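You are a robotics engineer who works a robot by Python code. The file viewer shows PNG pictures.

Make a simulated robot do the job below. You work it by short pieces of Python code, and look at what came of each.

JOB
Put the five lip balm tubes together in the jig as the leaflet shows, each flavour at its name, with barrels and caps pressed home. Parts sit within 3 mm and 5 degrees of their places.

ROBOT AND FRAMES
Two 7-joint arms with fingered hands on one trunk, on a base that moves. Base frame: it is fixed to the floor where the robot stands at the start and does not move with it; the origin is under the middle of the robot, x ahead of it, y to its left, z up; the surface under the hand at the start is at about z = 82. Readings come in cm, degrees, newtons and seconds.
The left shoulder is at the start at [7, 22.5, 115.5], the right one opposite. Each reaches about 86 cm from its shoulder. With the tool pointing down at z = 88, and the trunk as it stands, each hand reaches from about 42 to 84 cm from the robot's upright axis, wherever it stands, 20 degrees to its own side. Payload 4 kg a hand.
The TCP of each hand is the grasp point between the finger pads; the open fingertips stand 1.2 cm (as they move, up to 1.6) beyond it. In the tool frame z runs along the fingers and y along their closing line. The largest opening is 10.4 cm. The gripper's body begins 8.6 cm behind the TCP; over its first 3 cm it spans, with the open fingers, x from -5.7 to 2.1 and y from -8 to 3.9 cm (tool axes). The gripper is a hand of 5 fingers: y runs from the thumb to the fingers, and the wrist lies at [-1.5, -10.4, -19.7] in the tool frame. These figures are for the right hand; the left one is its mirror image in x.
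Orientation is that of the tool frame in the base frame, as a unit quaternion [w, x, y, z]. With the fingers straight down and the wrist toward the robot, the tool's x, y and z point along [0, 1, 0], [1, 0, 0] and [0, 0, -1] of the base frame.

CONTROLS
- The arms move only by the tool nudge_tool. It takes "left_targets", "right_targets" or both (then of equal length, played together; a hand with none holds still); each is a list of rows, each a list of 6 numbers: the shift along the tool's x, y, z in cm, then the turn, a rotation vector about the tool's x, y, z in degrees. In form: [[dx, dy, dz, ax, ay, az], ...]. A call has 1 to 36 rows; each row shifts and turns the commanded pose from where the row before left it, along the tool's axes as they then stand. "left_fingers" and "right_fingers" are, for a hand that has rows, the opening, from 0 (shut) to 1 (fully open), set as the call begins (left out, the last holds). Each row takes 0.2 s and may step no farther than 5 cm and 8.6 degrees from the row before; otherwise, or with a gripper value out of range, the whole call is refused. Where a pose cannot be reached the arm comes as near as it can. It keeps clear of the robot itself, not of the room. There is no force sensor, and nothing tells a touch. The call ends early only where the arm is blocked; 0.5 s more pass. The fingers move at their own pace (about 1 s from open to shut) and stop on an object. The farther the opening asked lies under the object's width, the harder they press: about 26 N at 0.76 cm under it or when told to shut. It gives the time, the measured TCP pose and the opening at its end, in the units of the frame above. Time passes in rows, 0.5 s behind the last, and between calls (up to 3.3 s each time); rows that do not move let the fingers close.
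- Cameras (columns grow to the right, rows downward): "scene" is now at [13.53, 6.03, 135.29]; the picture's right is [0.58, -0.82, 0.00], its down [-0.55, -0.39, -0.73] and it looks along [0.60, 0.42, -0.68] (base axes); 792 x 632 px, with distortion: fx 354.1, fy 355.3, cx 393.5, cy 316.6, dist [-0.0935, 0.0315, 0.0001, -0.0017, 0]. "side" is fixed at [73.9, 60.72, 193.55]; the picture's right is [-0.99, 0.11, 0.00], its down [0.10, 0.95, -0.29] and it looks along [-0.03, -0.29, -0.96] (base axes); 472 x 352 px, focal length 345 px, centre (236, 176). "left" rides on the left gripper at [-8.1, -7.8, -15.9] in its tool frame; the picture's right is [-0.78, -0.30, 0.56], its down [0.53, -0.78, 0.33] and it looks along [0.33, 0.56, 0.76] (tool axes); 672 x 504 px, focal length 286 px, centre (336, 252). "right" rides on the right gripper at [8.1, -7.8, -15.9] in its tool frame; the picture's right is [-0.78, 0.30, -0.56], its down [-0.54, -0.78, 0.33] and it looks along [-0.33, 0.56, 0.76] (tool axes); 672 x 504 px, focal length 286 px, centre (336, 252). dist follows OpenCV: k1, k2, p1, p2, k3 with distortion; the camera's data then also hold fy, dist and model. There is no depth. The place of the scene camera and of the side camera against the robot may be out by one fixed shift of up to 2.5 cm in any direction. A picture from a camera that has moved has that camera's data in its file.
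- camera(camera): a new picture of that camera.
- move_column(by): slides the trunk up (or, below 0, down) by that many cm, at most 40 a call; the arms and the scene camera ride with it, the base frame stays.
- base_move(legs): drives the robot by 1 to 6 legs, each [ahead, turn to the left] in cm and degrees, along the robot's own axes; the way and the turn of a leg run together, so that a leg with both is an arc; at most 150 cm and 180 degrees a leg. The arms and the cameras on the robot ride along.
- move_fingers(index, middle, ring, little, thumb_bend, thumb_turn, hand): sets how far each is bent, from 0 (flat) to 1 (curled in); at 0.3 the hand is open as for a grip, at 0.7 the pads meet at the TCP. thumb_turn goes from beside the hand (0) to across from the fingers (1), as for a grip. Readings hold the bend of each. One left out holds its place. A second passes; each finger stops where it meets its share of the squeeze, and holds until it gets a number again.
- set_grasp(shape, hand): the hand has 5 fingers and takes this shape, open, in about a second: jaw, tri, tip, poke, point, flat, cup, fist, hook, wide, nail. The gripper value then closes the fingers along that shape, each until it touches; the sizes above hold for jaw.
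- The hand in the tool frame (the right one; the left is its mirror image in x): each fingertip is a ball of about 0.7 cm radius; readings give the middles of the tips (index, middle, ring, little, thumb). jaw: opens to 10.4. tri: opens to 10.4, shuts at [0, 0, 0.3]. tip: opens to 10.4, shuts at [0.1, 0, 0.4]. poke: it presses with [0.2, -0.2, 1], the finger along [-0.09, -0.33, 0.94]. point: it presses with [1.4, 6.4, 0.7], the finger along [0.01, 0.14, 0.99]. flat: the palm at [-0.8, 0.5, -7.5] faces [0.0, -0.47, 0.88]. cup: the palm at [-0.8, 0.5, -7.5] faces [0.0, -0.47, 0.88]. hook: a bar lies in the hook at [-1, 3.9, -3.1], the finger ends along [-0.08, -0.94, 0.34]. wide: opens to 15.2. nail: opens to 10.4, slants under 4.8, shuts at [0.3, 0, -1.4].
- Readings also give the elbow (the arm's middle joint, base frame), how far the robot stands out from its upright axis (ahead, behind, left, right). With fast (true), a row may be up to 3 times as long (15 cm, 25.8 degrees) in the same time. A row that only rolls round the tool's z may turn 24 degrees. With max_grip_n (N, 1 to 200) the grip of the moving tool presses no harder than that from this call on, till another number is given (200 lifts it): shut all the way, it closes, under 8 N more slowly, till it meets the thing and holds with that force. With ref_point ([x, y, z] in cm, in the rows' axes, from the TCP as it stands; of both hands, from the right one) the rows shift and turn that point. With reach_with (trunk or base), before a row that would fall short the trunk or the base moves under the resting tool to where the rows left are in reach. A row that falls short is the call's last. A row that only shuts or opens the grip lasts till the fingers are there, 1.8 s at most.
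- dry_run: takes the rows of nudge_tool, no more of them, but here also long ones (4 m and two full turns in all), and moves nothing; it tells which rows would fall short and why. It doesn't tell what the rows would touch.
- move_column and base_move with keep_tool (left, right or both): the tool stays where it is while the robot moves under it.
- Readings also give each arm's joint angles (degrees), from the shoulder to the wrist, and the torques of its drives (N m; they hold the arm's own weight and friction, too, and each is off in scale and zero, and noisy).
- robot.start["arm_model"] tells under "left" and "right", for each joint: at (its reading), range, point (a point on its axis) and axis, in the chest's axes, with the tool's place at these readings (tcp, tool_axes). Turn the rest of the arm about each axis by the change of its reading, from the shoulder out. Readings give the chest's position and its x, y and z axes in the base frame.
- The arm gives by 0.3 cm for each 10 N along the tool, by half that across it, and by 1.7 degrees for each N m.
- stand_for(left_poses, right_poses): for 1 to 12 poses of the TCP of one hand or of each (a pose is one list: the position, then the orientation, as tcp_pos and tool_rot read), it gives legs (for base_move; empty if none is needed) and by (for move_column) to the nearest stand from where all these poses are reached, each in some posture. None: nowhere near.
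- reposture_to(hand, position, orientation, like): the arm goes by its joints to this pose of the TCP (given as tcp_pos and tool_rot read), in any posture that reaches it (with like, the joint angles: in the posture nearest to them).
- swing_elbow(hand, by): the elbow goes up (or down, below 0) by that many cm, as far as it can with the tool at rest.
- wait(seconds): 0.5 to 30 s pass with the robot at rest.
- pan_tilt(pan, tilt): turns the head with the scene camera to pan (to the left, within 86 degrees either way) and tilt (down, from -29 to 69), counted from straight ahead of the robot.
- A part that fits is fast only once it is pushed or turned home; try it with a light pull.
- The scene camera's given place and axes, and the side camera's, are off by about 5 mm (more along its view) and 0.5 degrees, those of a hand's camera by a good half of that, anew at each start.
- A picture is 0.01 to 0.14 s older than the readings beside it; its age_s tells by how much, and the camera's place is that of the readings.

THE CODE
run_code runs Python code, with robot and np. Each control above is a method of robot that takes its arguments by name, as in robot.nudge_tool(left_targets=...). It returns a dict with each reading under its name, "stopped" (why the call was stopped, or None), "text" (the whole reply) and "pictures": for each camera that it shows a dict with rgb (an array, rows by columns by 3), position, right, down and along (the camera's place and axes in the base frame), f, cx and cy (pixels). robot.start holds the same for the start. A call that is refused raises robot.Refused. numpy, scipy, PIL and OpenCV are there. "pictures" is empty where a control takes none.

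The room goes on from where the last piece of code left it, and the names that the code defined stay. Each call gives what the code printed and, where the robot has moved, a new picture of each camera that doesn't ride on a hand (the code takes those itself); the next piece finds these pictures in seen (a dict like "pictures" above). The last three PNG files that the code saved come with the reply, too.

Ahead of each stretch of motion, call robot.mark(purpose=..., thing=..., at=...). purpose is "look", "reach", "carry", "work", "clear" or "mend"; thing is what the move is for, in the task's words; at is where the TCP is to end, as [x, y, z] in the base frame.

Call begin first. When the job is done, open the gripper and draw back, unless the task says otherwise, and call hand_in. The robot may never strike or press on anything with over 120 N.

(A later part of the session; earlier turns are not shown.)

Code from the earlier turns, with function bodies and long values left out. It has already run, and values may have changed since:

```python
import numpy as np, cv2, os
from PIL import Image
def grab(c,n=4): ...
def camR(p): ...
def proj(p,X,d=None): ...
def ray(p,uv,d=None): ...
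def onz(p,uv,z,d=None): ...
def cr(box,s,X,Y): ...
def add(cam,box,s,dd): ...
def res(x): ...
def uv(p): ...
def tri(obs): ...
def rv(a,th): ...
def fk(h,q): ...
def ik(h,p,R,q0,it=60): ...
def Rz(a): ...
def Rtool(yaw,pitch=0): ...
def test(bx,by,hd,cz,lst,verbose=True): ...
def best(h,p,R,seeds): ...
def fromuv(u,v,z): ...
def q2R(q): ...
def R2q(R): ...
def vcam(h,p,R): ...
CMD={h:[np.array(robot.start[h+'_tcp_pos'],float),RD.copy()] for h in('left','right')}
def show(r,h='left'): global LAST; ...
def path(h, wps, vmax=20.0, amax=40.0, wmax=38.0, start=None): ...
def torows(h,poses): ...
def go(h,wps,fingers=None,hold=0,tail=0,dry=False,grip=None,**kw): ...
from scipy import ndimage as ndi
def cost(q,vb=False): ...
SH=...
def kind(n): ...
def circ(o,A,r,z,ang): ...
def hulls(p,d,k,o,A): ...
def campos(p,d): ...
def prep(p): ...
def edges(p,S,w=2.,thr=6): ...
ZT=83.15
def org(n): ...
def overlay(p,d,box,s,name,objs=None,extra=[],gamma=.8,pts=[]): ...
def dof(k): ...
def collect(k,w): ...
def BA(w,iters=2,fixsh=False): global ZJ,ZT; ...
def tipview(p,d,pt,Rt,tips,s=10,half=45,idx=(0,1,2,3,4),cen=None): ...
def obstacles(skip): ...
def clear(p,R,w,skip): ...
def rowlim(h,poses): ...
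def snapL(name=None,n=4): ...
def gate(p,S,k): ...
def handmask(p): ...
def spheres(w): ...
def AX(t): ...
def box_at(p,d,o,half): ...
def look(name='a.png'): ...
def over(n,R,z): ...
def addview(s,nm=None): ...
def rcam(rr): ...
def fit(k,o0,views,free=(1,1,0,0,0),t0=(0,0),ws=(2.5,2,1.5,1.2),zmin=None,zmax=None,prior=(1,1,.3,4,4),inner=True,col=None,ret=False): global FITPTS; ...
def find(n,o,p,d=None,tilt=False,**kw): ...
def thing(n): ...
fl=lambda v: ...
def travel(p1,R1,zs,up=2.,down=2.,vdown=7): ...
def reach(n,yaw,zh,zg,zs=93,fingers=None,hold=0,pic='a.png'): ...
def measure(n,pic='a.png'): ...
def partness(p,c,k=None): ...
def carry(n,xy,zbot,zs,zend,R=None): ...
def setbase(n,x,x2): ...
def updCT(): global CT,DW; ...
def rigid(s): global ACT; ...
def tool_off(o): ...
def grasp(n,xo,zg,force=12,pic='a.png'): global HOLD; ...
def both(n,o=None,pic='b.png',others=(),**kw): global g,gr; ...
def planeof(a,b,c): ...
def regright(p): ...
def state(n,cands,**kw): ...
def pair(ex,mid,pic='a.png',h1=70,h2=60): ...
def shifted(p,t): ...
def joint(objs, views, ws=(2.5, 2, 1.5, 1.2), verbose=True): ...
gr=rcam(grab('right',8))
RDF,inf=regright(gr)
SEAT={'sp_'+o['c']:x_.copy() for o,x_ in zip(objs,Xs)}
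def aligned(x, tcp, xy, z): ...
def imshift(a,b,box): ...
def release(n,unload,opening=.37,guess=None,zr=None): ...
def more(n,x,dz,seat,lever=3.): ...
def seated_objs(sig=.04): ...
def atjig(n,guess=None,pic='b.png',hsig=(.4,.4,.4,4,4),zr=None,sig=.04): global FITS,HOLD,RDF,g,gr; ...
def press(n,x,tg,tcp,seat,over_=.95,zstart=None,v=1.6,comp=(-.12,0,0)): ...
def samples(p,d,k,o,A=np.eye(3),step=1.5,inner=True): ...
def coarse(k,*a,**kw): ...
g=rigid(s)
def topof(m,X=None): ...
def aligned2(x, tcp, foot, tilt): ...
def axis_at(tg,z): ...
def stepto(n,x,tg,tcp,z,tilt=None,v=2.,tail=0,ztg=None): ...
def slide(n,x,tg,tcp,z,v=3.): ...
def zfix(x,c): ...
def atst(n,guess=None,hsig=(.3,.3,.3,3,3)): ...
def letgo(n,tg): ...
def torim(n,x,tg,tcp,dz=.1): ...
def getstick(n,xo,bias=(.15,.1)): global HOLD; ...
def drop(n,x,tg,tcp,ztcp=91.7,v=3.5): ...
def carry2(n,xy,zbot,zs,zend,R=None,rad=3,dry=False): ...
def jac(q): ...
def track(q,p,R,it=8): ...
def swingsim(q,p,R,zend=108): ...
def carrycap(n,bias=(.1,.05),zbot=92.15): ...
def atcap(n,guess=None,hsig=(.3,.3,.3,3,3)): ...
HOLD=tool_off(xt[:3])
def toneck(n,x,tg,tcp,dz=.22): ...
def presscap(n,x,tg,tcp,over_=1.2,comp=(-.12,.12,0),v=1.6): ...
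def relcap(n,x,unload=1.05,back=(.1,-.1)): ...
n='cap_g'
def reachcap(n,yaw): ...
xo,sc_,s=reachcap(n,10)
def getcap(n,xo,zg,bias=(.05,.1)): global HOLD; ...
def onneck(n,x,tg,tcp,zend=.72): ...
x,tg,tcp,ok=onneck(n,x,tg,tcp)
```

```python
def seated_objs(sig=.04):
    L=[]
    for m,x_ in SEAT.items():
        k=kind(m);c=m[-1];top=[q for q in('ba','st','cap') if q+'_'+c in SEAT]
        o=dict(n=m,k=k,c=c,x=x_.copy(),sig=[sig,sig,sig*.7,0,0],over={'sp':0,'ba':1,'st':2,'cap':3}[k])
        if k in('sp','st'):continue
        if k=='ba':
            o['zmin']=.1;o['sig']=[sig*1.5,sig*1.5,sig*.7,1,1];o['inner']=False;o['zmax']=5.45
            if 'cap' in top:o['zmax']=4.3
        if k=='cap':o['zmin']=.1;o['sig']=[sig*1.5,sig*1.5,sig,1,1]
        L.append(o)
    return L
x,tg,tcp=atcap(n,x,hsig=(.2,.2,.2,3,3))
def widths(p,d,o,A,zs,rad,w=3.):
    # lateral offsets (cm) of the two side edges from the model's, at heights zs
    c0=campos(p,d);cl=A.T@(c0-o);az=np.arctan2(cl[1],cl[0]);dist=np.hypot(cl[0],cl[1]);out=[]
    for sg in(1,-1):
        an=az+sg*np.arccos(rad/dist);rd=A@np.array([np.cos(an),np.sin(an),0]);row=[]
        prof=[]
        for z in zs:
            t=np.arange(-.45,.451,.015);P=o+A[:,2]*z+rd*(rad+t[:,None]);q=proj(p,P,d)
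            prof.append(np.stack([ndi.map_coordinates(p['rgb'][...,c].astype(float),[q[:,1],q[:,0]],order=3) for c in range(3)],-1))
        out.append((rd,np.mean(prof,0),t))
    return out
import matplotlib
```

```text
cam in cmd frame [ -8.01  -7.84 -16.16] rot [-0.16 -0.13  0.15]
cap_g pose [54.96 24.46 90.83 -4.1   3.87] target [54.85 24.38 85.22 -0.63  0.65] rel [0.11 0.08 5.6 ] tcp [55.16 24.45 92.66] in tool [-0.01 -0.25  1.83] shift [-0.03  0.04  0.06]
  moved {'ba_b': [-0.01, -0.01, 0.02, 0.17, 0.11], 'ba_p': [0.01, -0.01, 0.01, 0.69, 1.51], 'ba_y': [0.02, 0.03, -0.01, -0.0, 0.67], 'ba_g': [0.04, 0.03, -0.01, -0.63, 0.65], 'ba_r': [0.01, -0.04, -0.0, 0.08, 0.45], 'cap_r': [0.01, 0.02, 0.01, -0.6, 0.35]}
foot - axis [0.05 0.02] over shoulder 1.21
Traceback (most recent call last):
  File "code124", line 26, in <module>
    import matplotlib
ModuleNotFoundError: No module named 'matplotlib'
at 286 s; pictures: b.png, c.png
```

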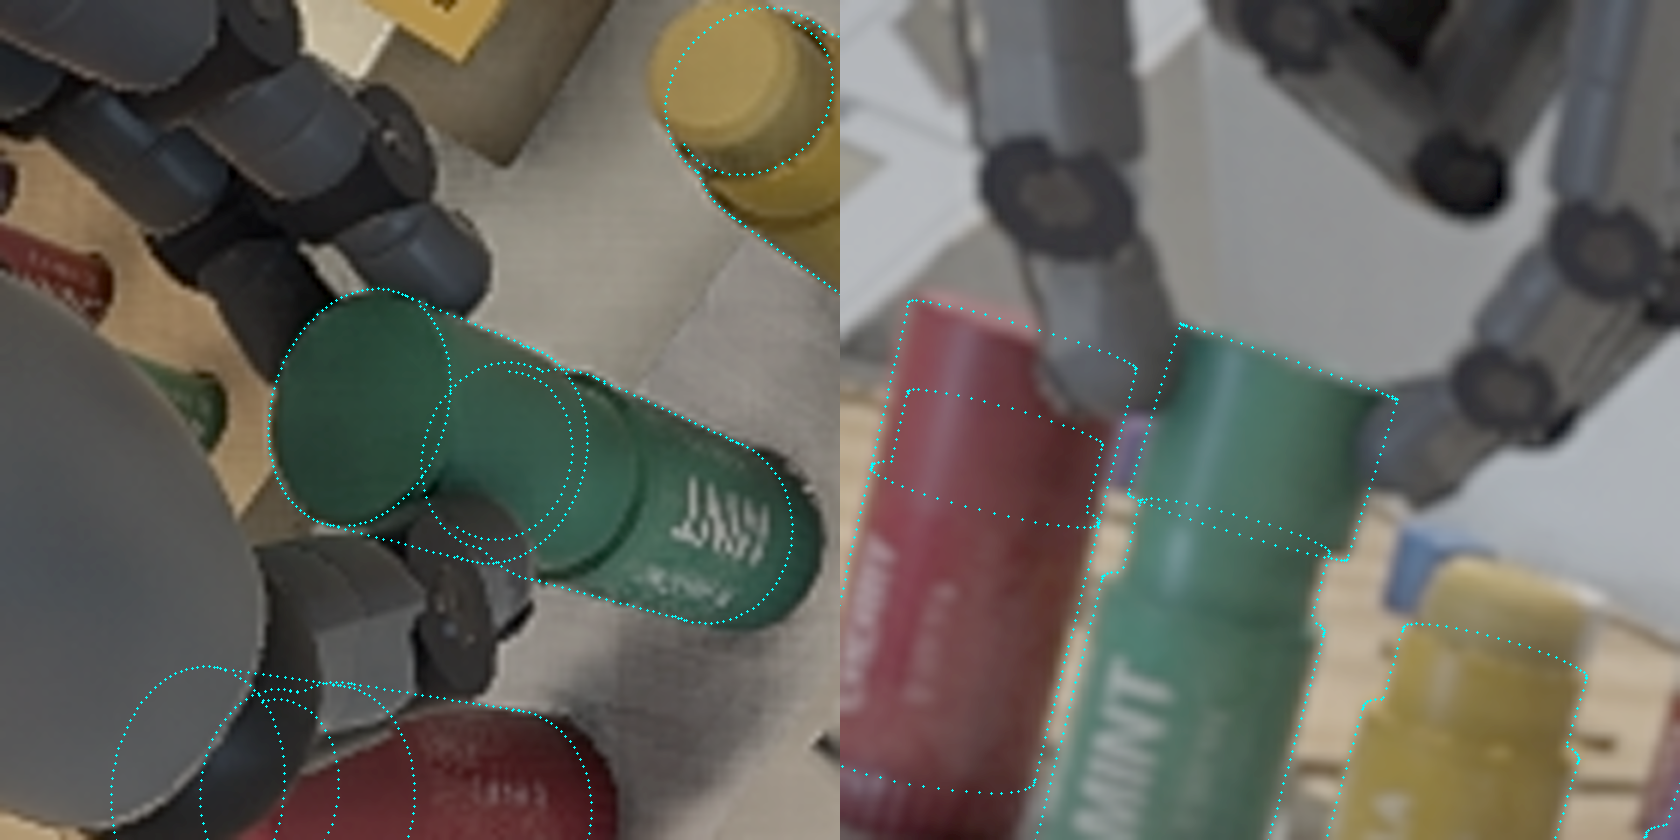

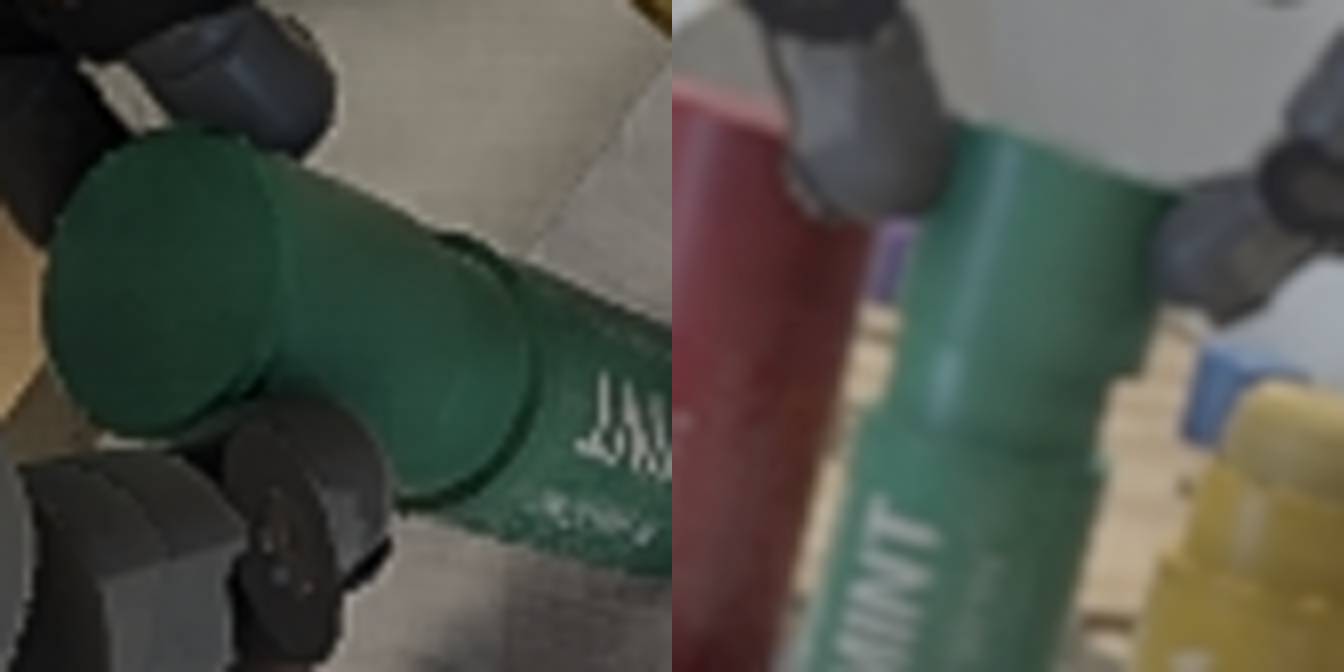

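```python
def rect(p,d,tg,z0,z1,hw=2.,s=150):
    # picture resampled in the plane through the tube's axis that faces the camera
    a=AX(tg[3:])[:,2];c0=campos(p,d);v=axis_at(tg,(z0+z1)/2)-c0;v-=a*(v@a);v/=np.linalg.norm(v);e=np.cross(v,a)
    t=np.arange(-hw,hw,1/s);zz=np.arange(z1,z0,-1/s);P=axis_at(tg,z0)[None,None]+e*t[None,:,None]+a*(zz-z0)[:,None,None]
    q=proj(p,P.reshape(-1,3),d).reshape(len(zz),len(t),2)
    im=np.stack([ndi.map_coordinates(p['rgb'][...,c].astype(float),[q[...,1],q[...,0]],order=3) for c in range(3)],-1)
    return im,t,zz,e
def rectshow(tg,name='c.png'):
    out=[]
    for p,d in((g,None),(gr,RDF)):
        im,t,zz,e=rect(p,d,tg,87.5,94.5,s=110);print('right is',e.round(2));im=(np.clip(im/255,0,1)**.7*255).astype(np.uint8).copy()
        for r_,col in((1.1,(255,255,0)),(1.29,(0,255,255))):
            for sg in(1,-1):im[::8,np.argmin(abs(t-sg*r_))]=col
        for z in(tg[2]+SH['aH'],tg[2]+SH['aH2']):im[np.argmin(abs(zz-z)),::8]=(255,0,255)
        out.append(im)
    Image.fromarray(np.hstack(out)).resize((1320,1155),Image.NEAREST).save(name)
rectshow(tg)
```

```text
right is [ 0.62 -0.79  0.  ]
right is [ 0.95 -0.3  -0.01]
at 286 s; pictures: c.png
```

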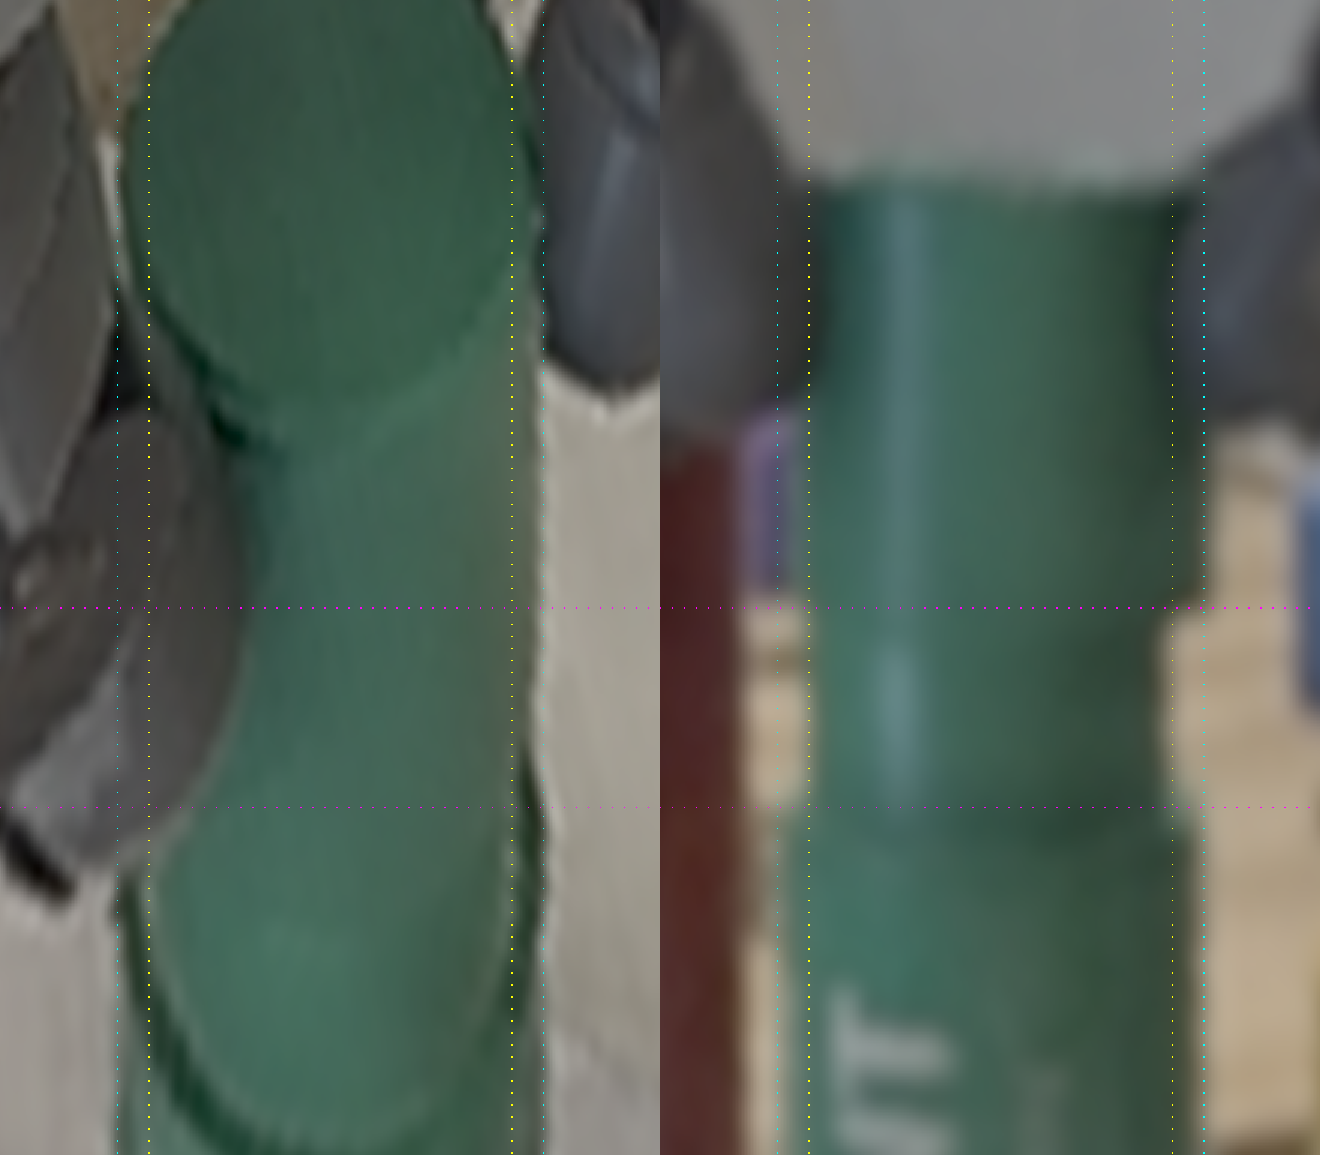

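```python
def rowedges(im,t,rows,sg,r0,w=.3):
    # edge place per row, by the share of the background colour (in linear light)
    L=(np.clip(im,0,255)/255)**2.2;out=[]
    tt=t*sg;o=np.argsort(tt);tt=tt[o]
    for i in rows:
        pr=L[max(0,i-2):i+3].mean(0)[o];e=r0
        for it in range(3):
            a=pr[(tt>e-w-.04)&(tt<e-w+.06)].mean(0);b=pr[(tt>e+w-.06)&(tt<e+w+.04)].mean(0);dv=b-a
            m=(tt>e-w)&(tt<e+w);f=(pr[m]-a)@dv/(dv@dv+1e-9);k=np.nonzero((f[:-1]<.5)&(f[1:]>=.5))[0]
            if not len(k):e=np.nan;break
            k=k[np.argmin(abs(tt[m][k]-e))];e=tt[m][k]+(tt[1]-tt[0])*(.5-f[k])/(f[k+1]-f[k])
            if abs(e-r0)>.4:e=np.nan;break
        out.append(e)
    return np.array(out)
def direct(x,tg,verbose=True):
    sh=tg[2]+SH['aH'];zb=x[2];res={}
    im,t,zz,eR=rect(gr,RDF,tg,87.,94.5,s=60);band=lambda a,b:np.nonzero((zz>a)&(zz<b))[0]
    for nm,a,b,r0 in(('cap',zb+.2,zb+.7,1.25),('neck',sh+.25,min(sh+.95,zb-.25),1.07),('barrel',sh-1.3,sh-.3,1.25)):
        if b>a+.1:res[nm]=[np.nanmedian(rowedges(im,t,band(a,b),sg,r0,.24)) for sg in(-1,1)]
    im,t,zz,eL=rect(g,None,tg,87.,94.5,s=60)
    for nm,a,b in(('Lcap',zb+.15,zb+.9),('Lbarrel',sh-1.6,sh-.6)):res[nm]=[np.nanmedian(rowedges(im,t,band(a,b),sg,1.28,.17)) for sg in(-1,1)]
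    if verbose:print({k:np.round(v,3).tolist() for k,v in res.items()})
    cen=lambda k:(res[k][1]-res[k][0])/2
    ref=np.nanmean([cen(k) for k in('neck','barrel') if k in res]);dR=cen('cap')-ref
    dR2=res['cap'][1]-res['barrel'][1];dL=res['Lcap'][1]-res['Lbarrel'][1]
    M=np.array([eR[:2],eL[:2]]);d=np.linalg.solve(M,[dR,dL]);d2=np.linalg.solve(M,[dR2,dL])
    print('direct: side',round(dR,3),round(dR2,3),'hand view',round(dL,3),'-> offset',d.round(2),d2.round(2));return d,d2,M,np.array([dR,dL])
import warnings;warnings.filterwarnings('ignore')
d1,d2,M,dd=direct(x,tg)
```

```text
{'cap': [1.194, 1.374], 'neck': [1.128, 1.1], 'barrel': [1.237, 1.3], 'Lcap': [1.302, 1.278], 'Lbarrel': [1.29, 1.286]}
direct: side 0.081 0.074 hand view -0.008 -> offset [0.12 0.1 ] [0.11 0.09]
at 286 s; pictures: none, as the robot has not moved
```

```python
robot.mark(purpose='mend',thing=thing(n),at=fl(tcp-[.12,.1,.5]))
p0=CMD['left'][0]
r=go('left',[(p0+[0,0,.6],None,.03,2),(p0+[-.1,-.05,.66],None,0,1)],amax=8,vmax=3)
x,tg,tcp=atcap(n,np.r_[x[:2]-.05,x[2]+.1,-1.5,1.5],hsig=(.2,.2,.2,2,2));d1,d2,M,dd=direct(x,tg);rectshow(tg,'a.png')
```

```text
t 286.9 stopped None | pos [55.18 24.39 93.06] meas-cmd [ 0.14  0.03 -0.09] rot [-0.06  0.12  0.04] w 1.61
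   q [-2.9, 45.4, -14.6, 132.9, 25.2, -75.3, 31.7] elbow [20.96, 45.64, 104.27] chest [13.07, -0.02, 128.04]
cam in cmd frame [ -7.94  -7.95 -16.03] rot [-0.11  0.01  0.17]
cap_g pose [54.91 24.49 91.1  -1.27  0.18] target [54.85 24.38 85.22 -0.89  0.7 ] rel [0.06 0.11 5.88] tcp [55.04 24.4  93.07] in tool [ 0.07 -0.19  1.97] shift [ 0.03 -0.02 -0.1 ]
  moved {'ba_b': [-0.02, -0.02, 0.02, 0.03, 0.29], 'ba_p': [0.0, -0.01, 0.01, 0.66, 1.47], 'ba_y': [0.02, 0.02, -0.01, -0.0, 0.62], 'ba_g': [0.04, 0.03, -0.01, -0.89, 0.7], 'ba_r': [0.01, -0.01, -0.0, -0.19, 0.51], 'cap_r': [0.01, -0.0, 0.01, -0.63, 0.07]}
foot - axis [-0.01  0.02] over shoulder 1.49
{'cap': [1.253, 1.271], 'neck': [1.121, 1.107], 'barrel': [1.249, 1.303], 'Lcap': [1.272, 1.266], 'Lbarrel': [1.306, 1.287]}
direct: side -0.001 -0.032 hand view -0.021 -> offset [0.01 0.03] [-0.03 -0.  ]
right is [ 0.62 -0.78  0.  ]
right is [ 0.95 -0.3  -0.01]
at 287 s; pictures: scene, side, b.png, c.png, a.png
```

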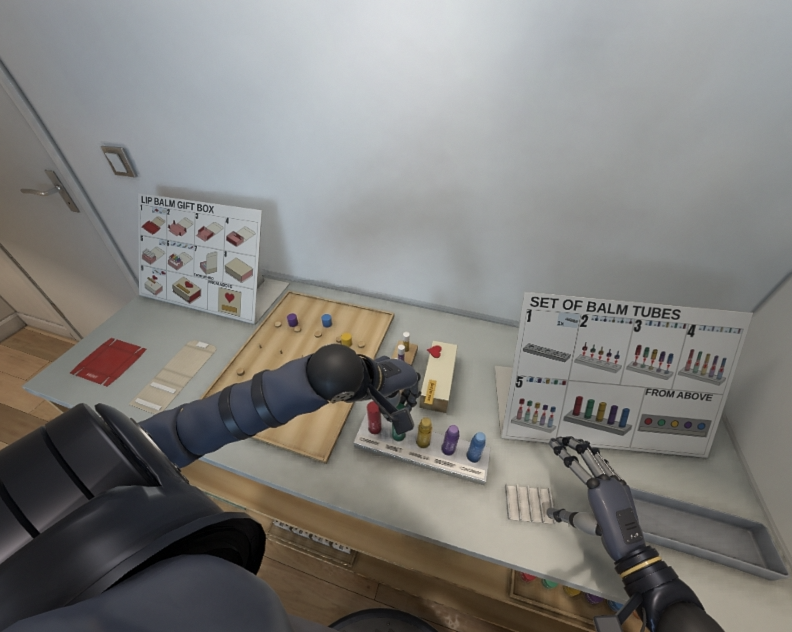

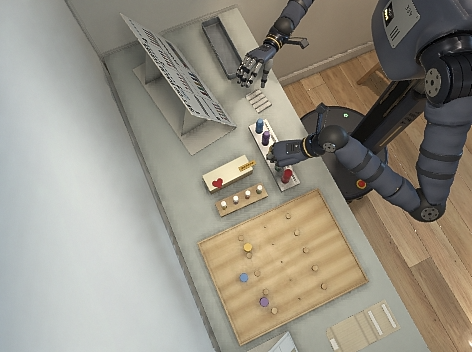

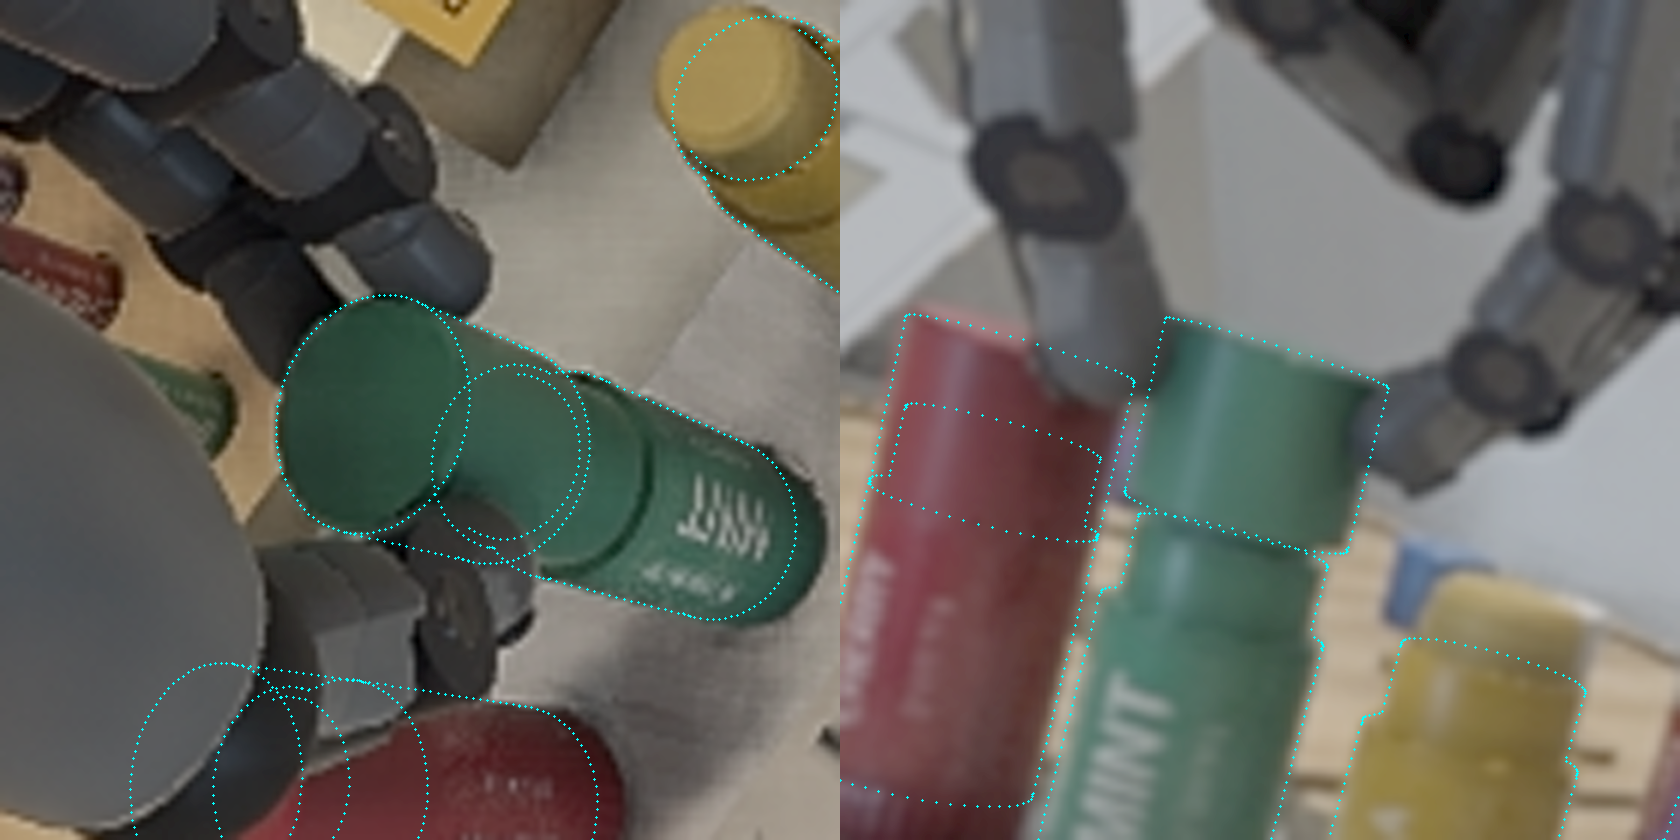

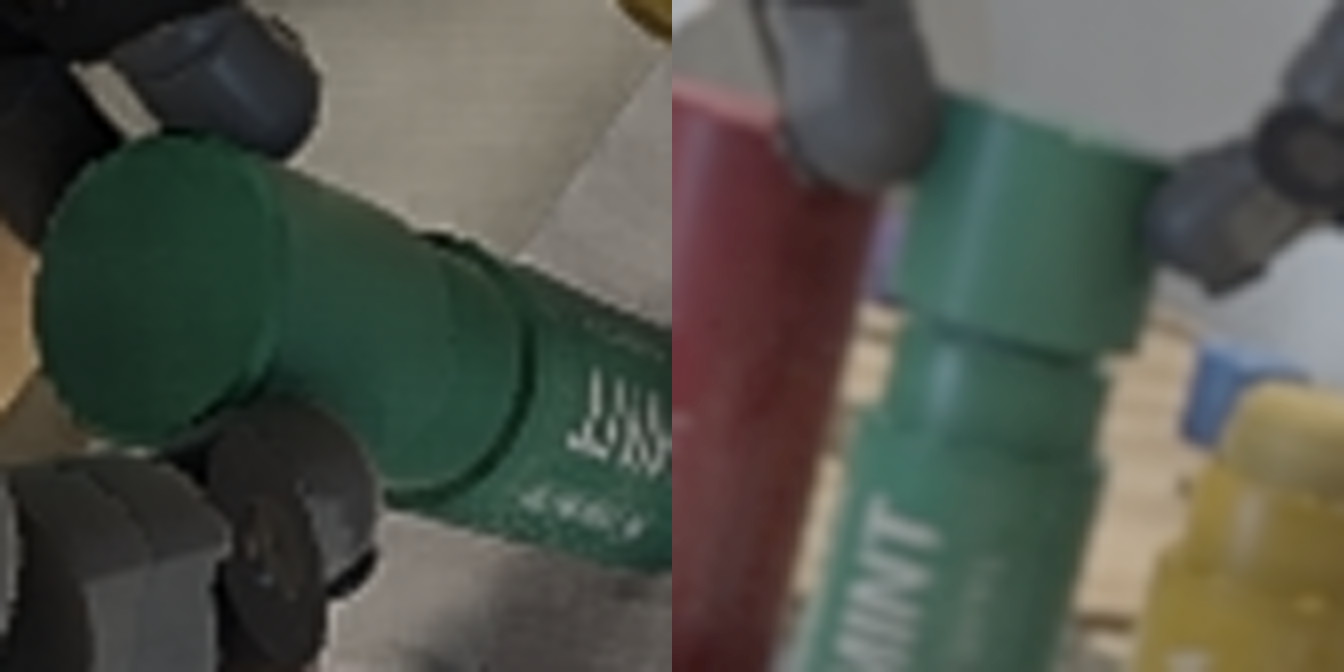

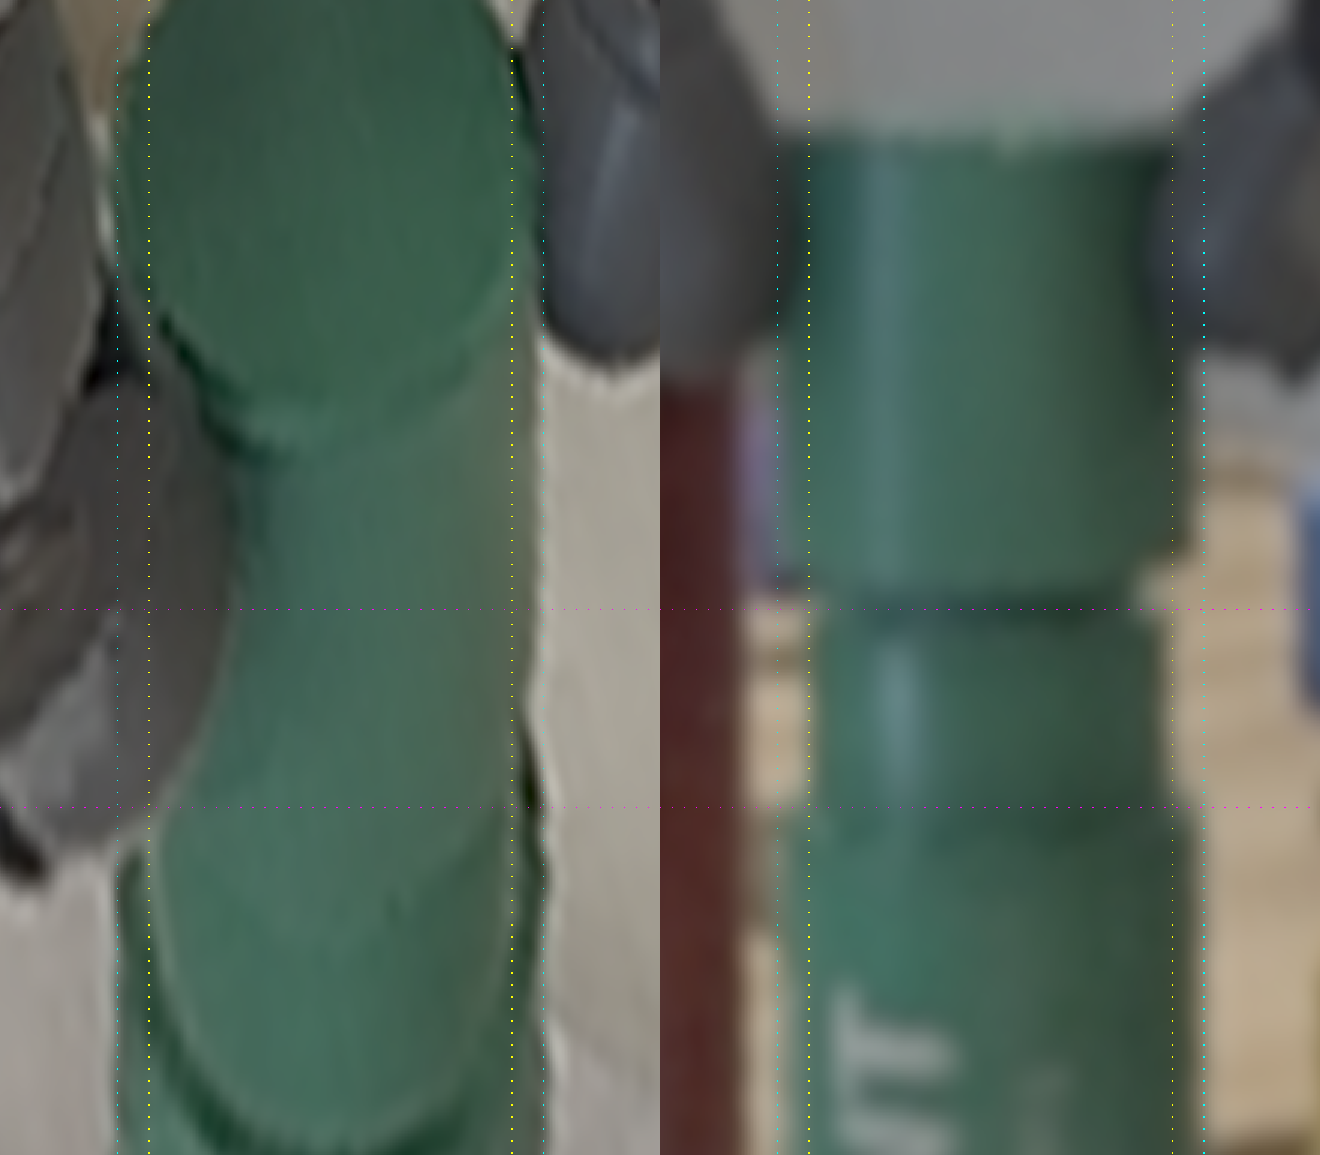

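```python
def down(n,x,tg,dxy=(0,0),zend=.72):
    seat=tg[2]+SH['aH'];p0=CMD['left'][0];dz=seat+zend-x[2]
    w=[(p0+np.r_[dxy,dz],None,0,1.)]
    if np.linalg.norm(dxy)>.03:w=[(p0+np.r_[dxy,-.04],None,.02,.5)]+w
    r=go('left',w,amax=6,vmax=2);assert not r['stopped']
    x,tg,tcp=atcap(n,np.r_[axis_at(tg,seat+zend+.15),x[3:]],hsig=(.2,.2,.4,3,3))
    ok=x[2]-tg[2]-SH['aH']<.92 and np.abs(x[3:]-tg[3:]).max()<3.5;print('on neck',ok);return x,tg,tcp,ok
x,tg,tcp,ok=down(n,x,tg)
d1,d2,M,dd=direct(x,tg)
```

```text
t 288.4 stopped None | pos [55.17 24.36 92.64] meas-cmd [ 0.13 -0.    0.27] rot [-0.23 -0.03  0.13] w 1.69
   q [-3.6, 45.2, -14.8, 132.3, 24.5, -74.3, 31.6] elbow [20.44, 45.67, 104.16] chest [13.04, -0.05, 128.05]
cam in cmd frame [ -8.02  -7.91 -16.13] rot [-0.17  0.02  0.22]
cap_g pose [54.65 24.24 90.76 -8.05  4.91] target [54.75 24.29 85.23  0.79 -1.15] rel [-0.1  -0.05  5.53] tcp [54.96 24.38 92.48] in tool [-0.18 -0.33  1.72] shift [-0.06  0.02  0.02]
  moved {'ba_b': [0.01, 0.01, 0.03, 0.02, 0.11], 'ba_p': [0.02, 0.01, -0.0, 0.58, 1.44], 'ba_y': [0.03, 0.05, -0.01, -0.07, 0.69], 'ba_g': [-0.05, -0.06, -0.0, 0.79, -1.15], 'ba_r': [0.02, 0.0, -0.0, -0.11, 0.57], 'cap_r': [0.02, 0.02, -0.0, -0.99, 0.02]}
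foot - axis [0.01 0.02] over shoulder 1.15
on neck False
{'cap': [1.308, 1.376], 'neck': [1.041, 1.146], 'barrel': [1.34, 1.344], 'Lcap': [1.11, 1.243], 'Lbarrel': [1.293, 1.321]}
direct: side 0.007 0.032 hand view -0.078 -> offset [0.05 0.14] [0.08 0.16]
at 288 s; pictures: scene, side, b.png, c.png
```

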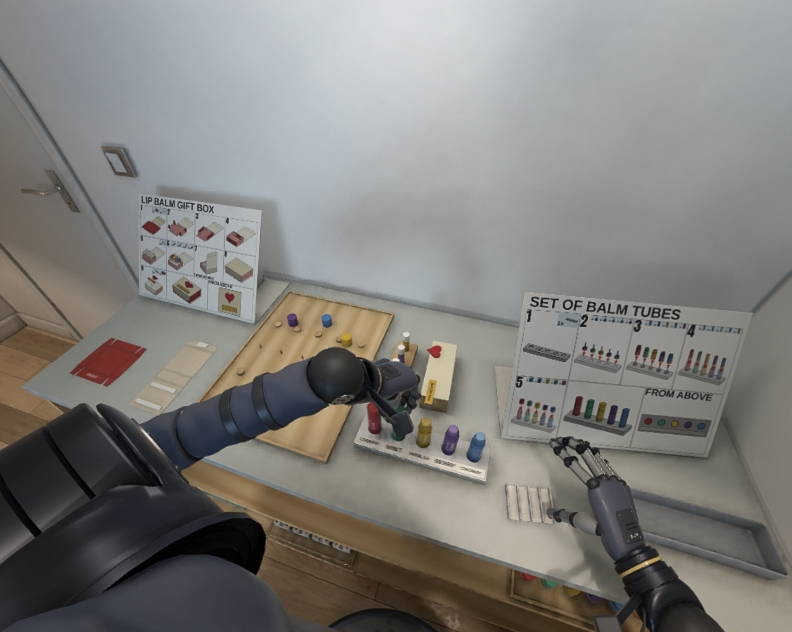

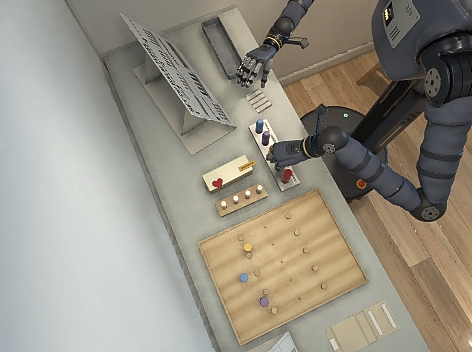

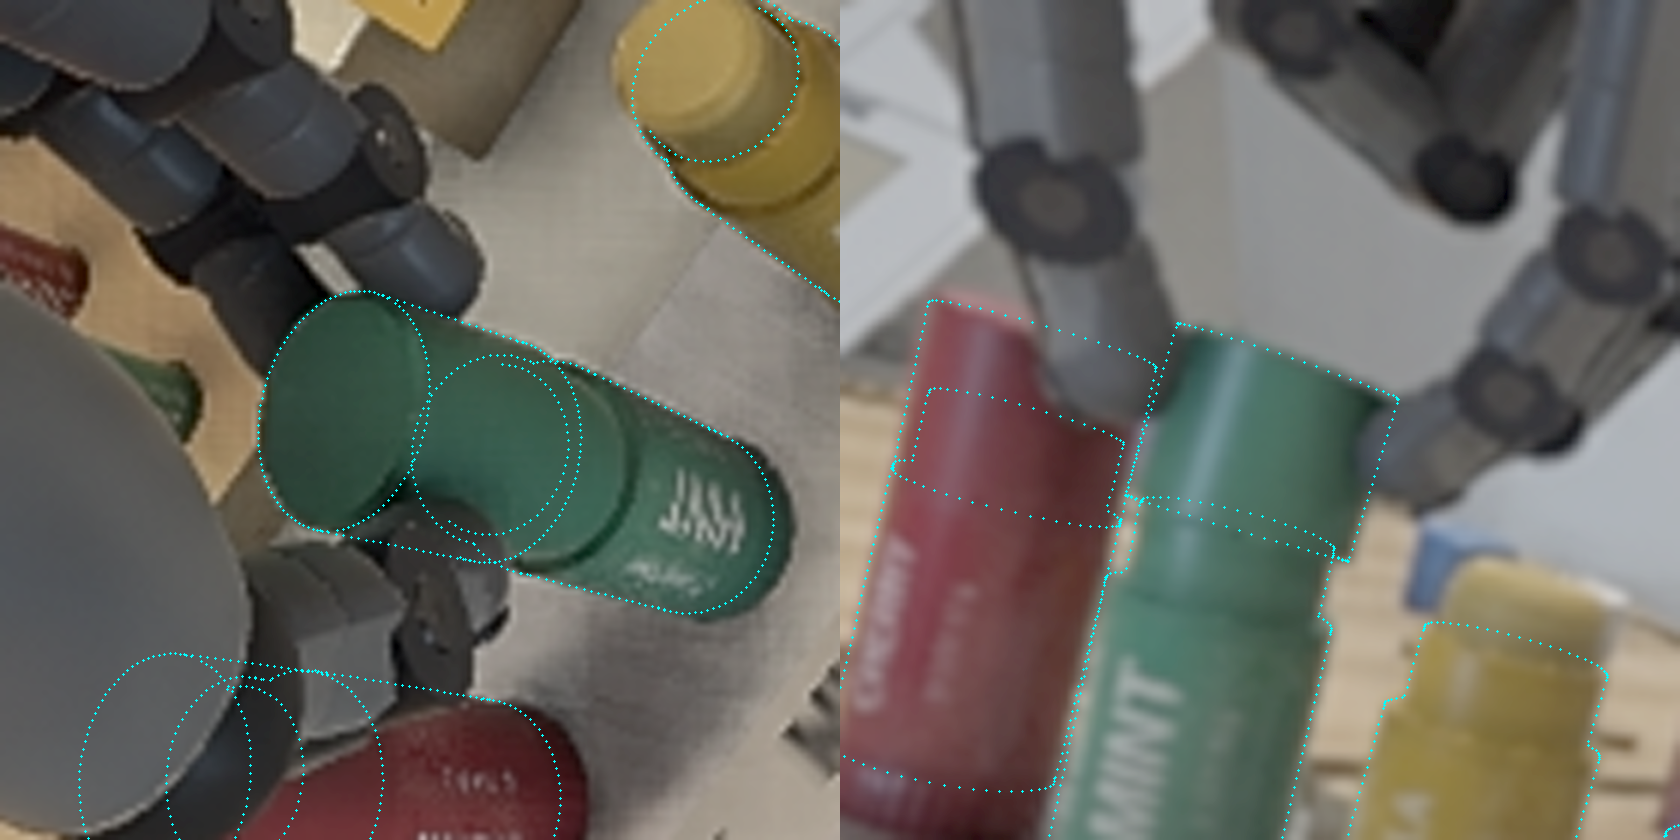

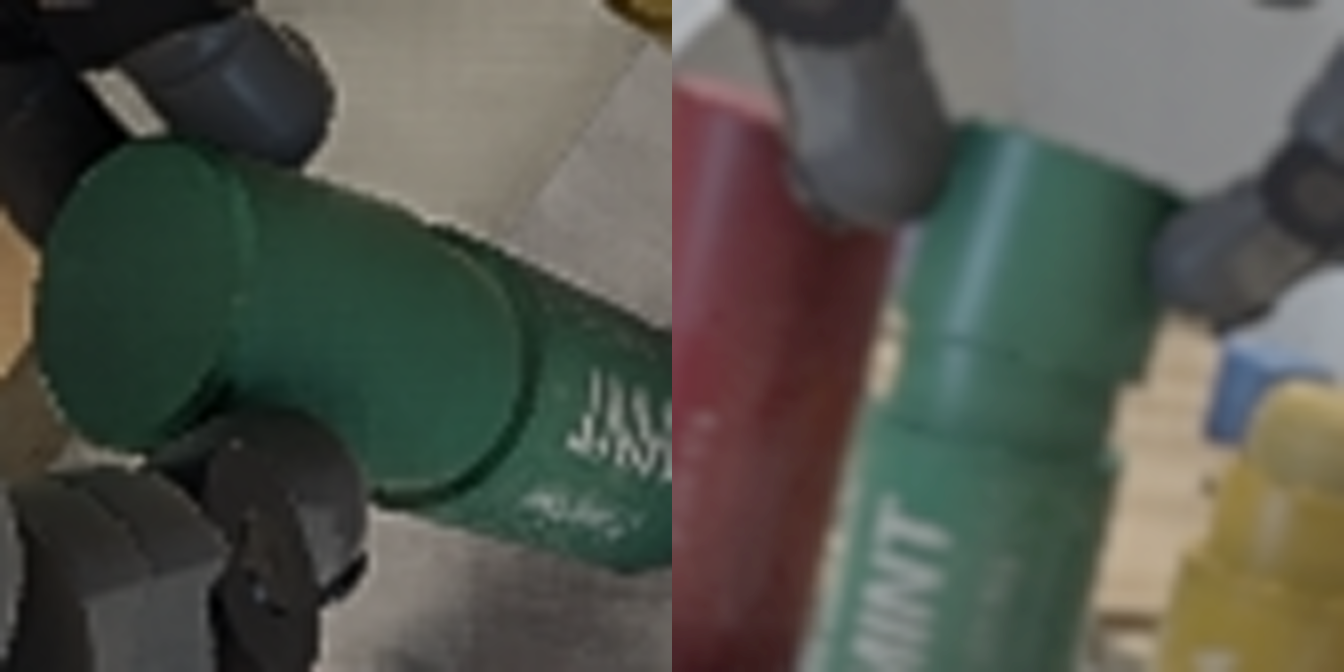

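```python
p0=CMD['left'][0]
r=go('left',[(p0+[0,0,.4],None,.03,2),(p0+[-.08,-.12,.46],None,0,1)],amax=8,vmax=3)
x,tg,tcp=atcap(n,np.r_[x[:2]+.05,x[2]+.1,-6,3.5],hsig=(.2,.2,.2,3,3));d1,d2,M,dd=direct(x,tg);rectshow(tg,'a.png')
```

```text
t 289.5 stopped None | pos [55.02 24.41 92.76] meas-cmd [ 0.06  0.17 -0.07] rot [-0.23 -0.03  0.13] w 1.59
   q [-3.4, 45.2, -14.8, 132.7, 24.6, -74.8, 31.7] elbow [20.69, 45.64, 104.31] chest [13.06, -0.03, 128.04]
cam in cmd frame [ -7.94  -7.95 -15.83] rot [-0.18  0.01  0.16]
cap_g pose [54.67 24.25 90.84 -5.64  4.05] target [54.83 24.34 85.23  0.33 -0.33] rel [-0.16 -0.09  5.61] tcp [54.94 24.33 92.7 ] in tool [-0.12 -0.29  1.86] shift [ 0.    0.04 -0.04]
  moved {'ba_b': [-0.01, -0.01, 0.02, -0.03, 0.28], 'ba_p': [0.01, -0.01, 0.0, 0.57, 1.42], 'ba_y': [0.03, 0.03, -0.02, -0.14, 0.53], 'ba_g': [0.03, -0.02, 0.0, 0.33, -0.33], 'ba_r': [0.02, -0.01, -0.0, -0.17, 0.51], 'cap_r': [0.02, 0.0, 0.0, -0.71, -0.04]}
foot - axis [-0.13 -0.06] over shoulder 1.22
{'cap': [1.431, 1.265], 'neck': [1.118, 1.095], 'barrel': [1.446, 1.294], 'Lcap': [1.292, 1.232], 'Lbarrel': [1.307, 1.317]}
direct: side -0.039 -0.029 hand view -0.085 -> offset [-0.01  0.1 ] [0.   0.11]
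right is [ 0.61 -0.79 -0.  ]
right is [ 0.96 -0.29  0.  ]
at 289 s; pictures: scene, side, b.png, c.png, a.png
```

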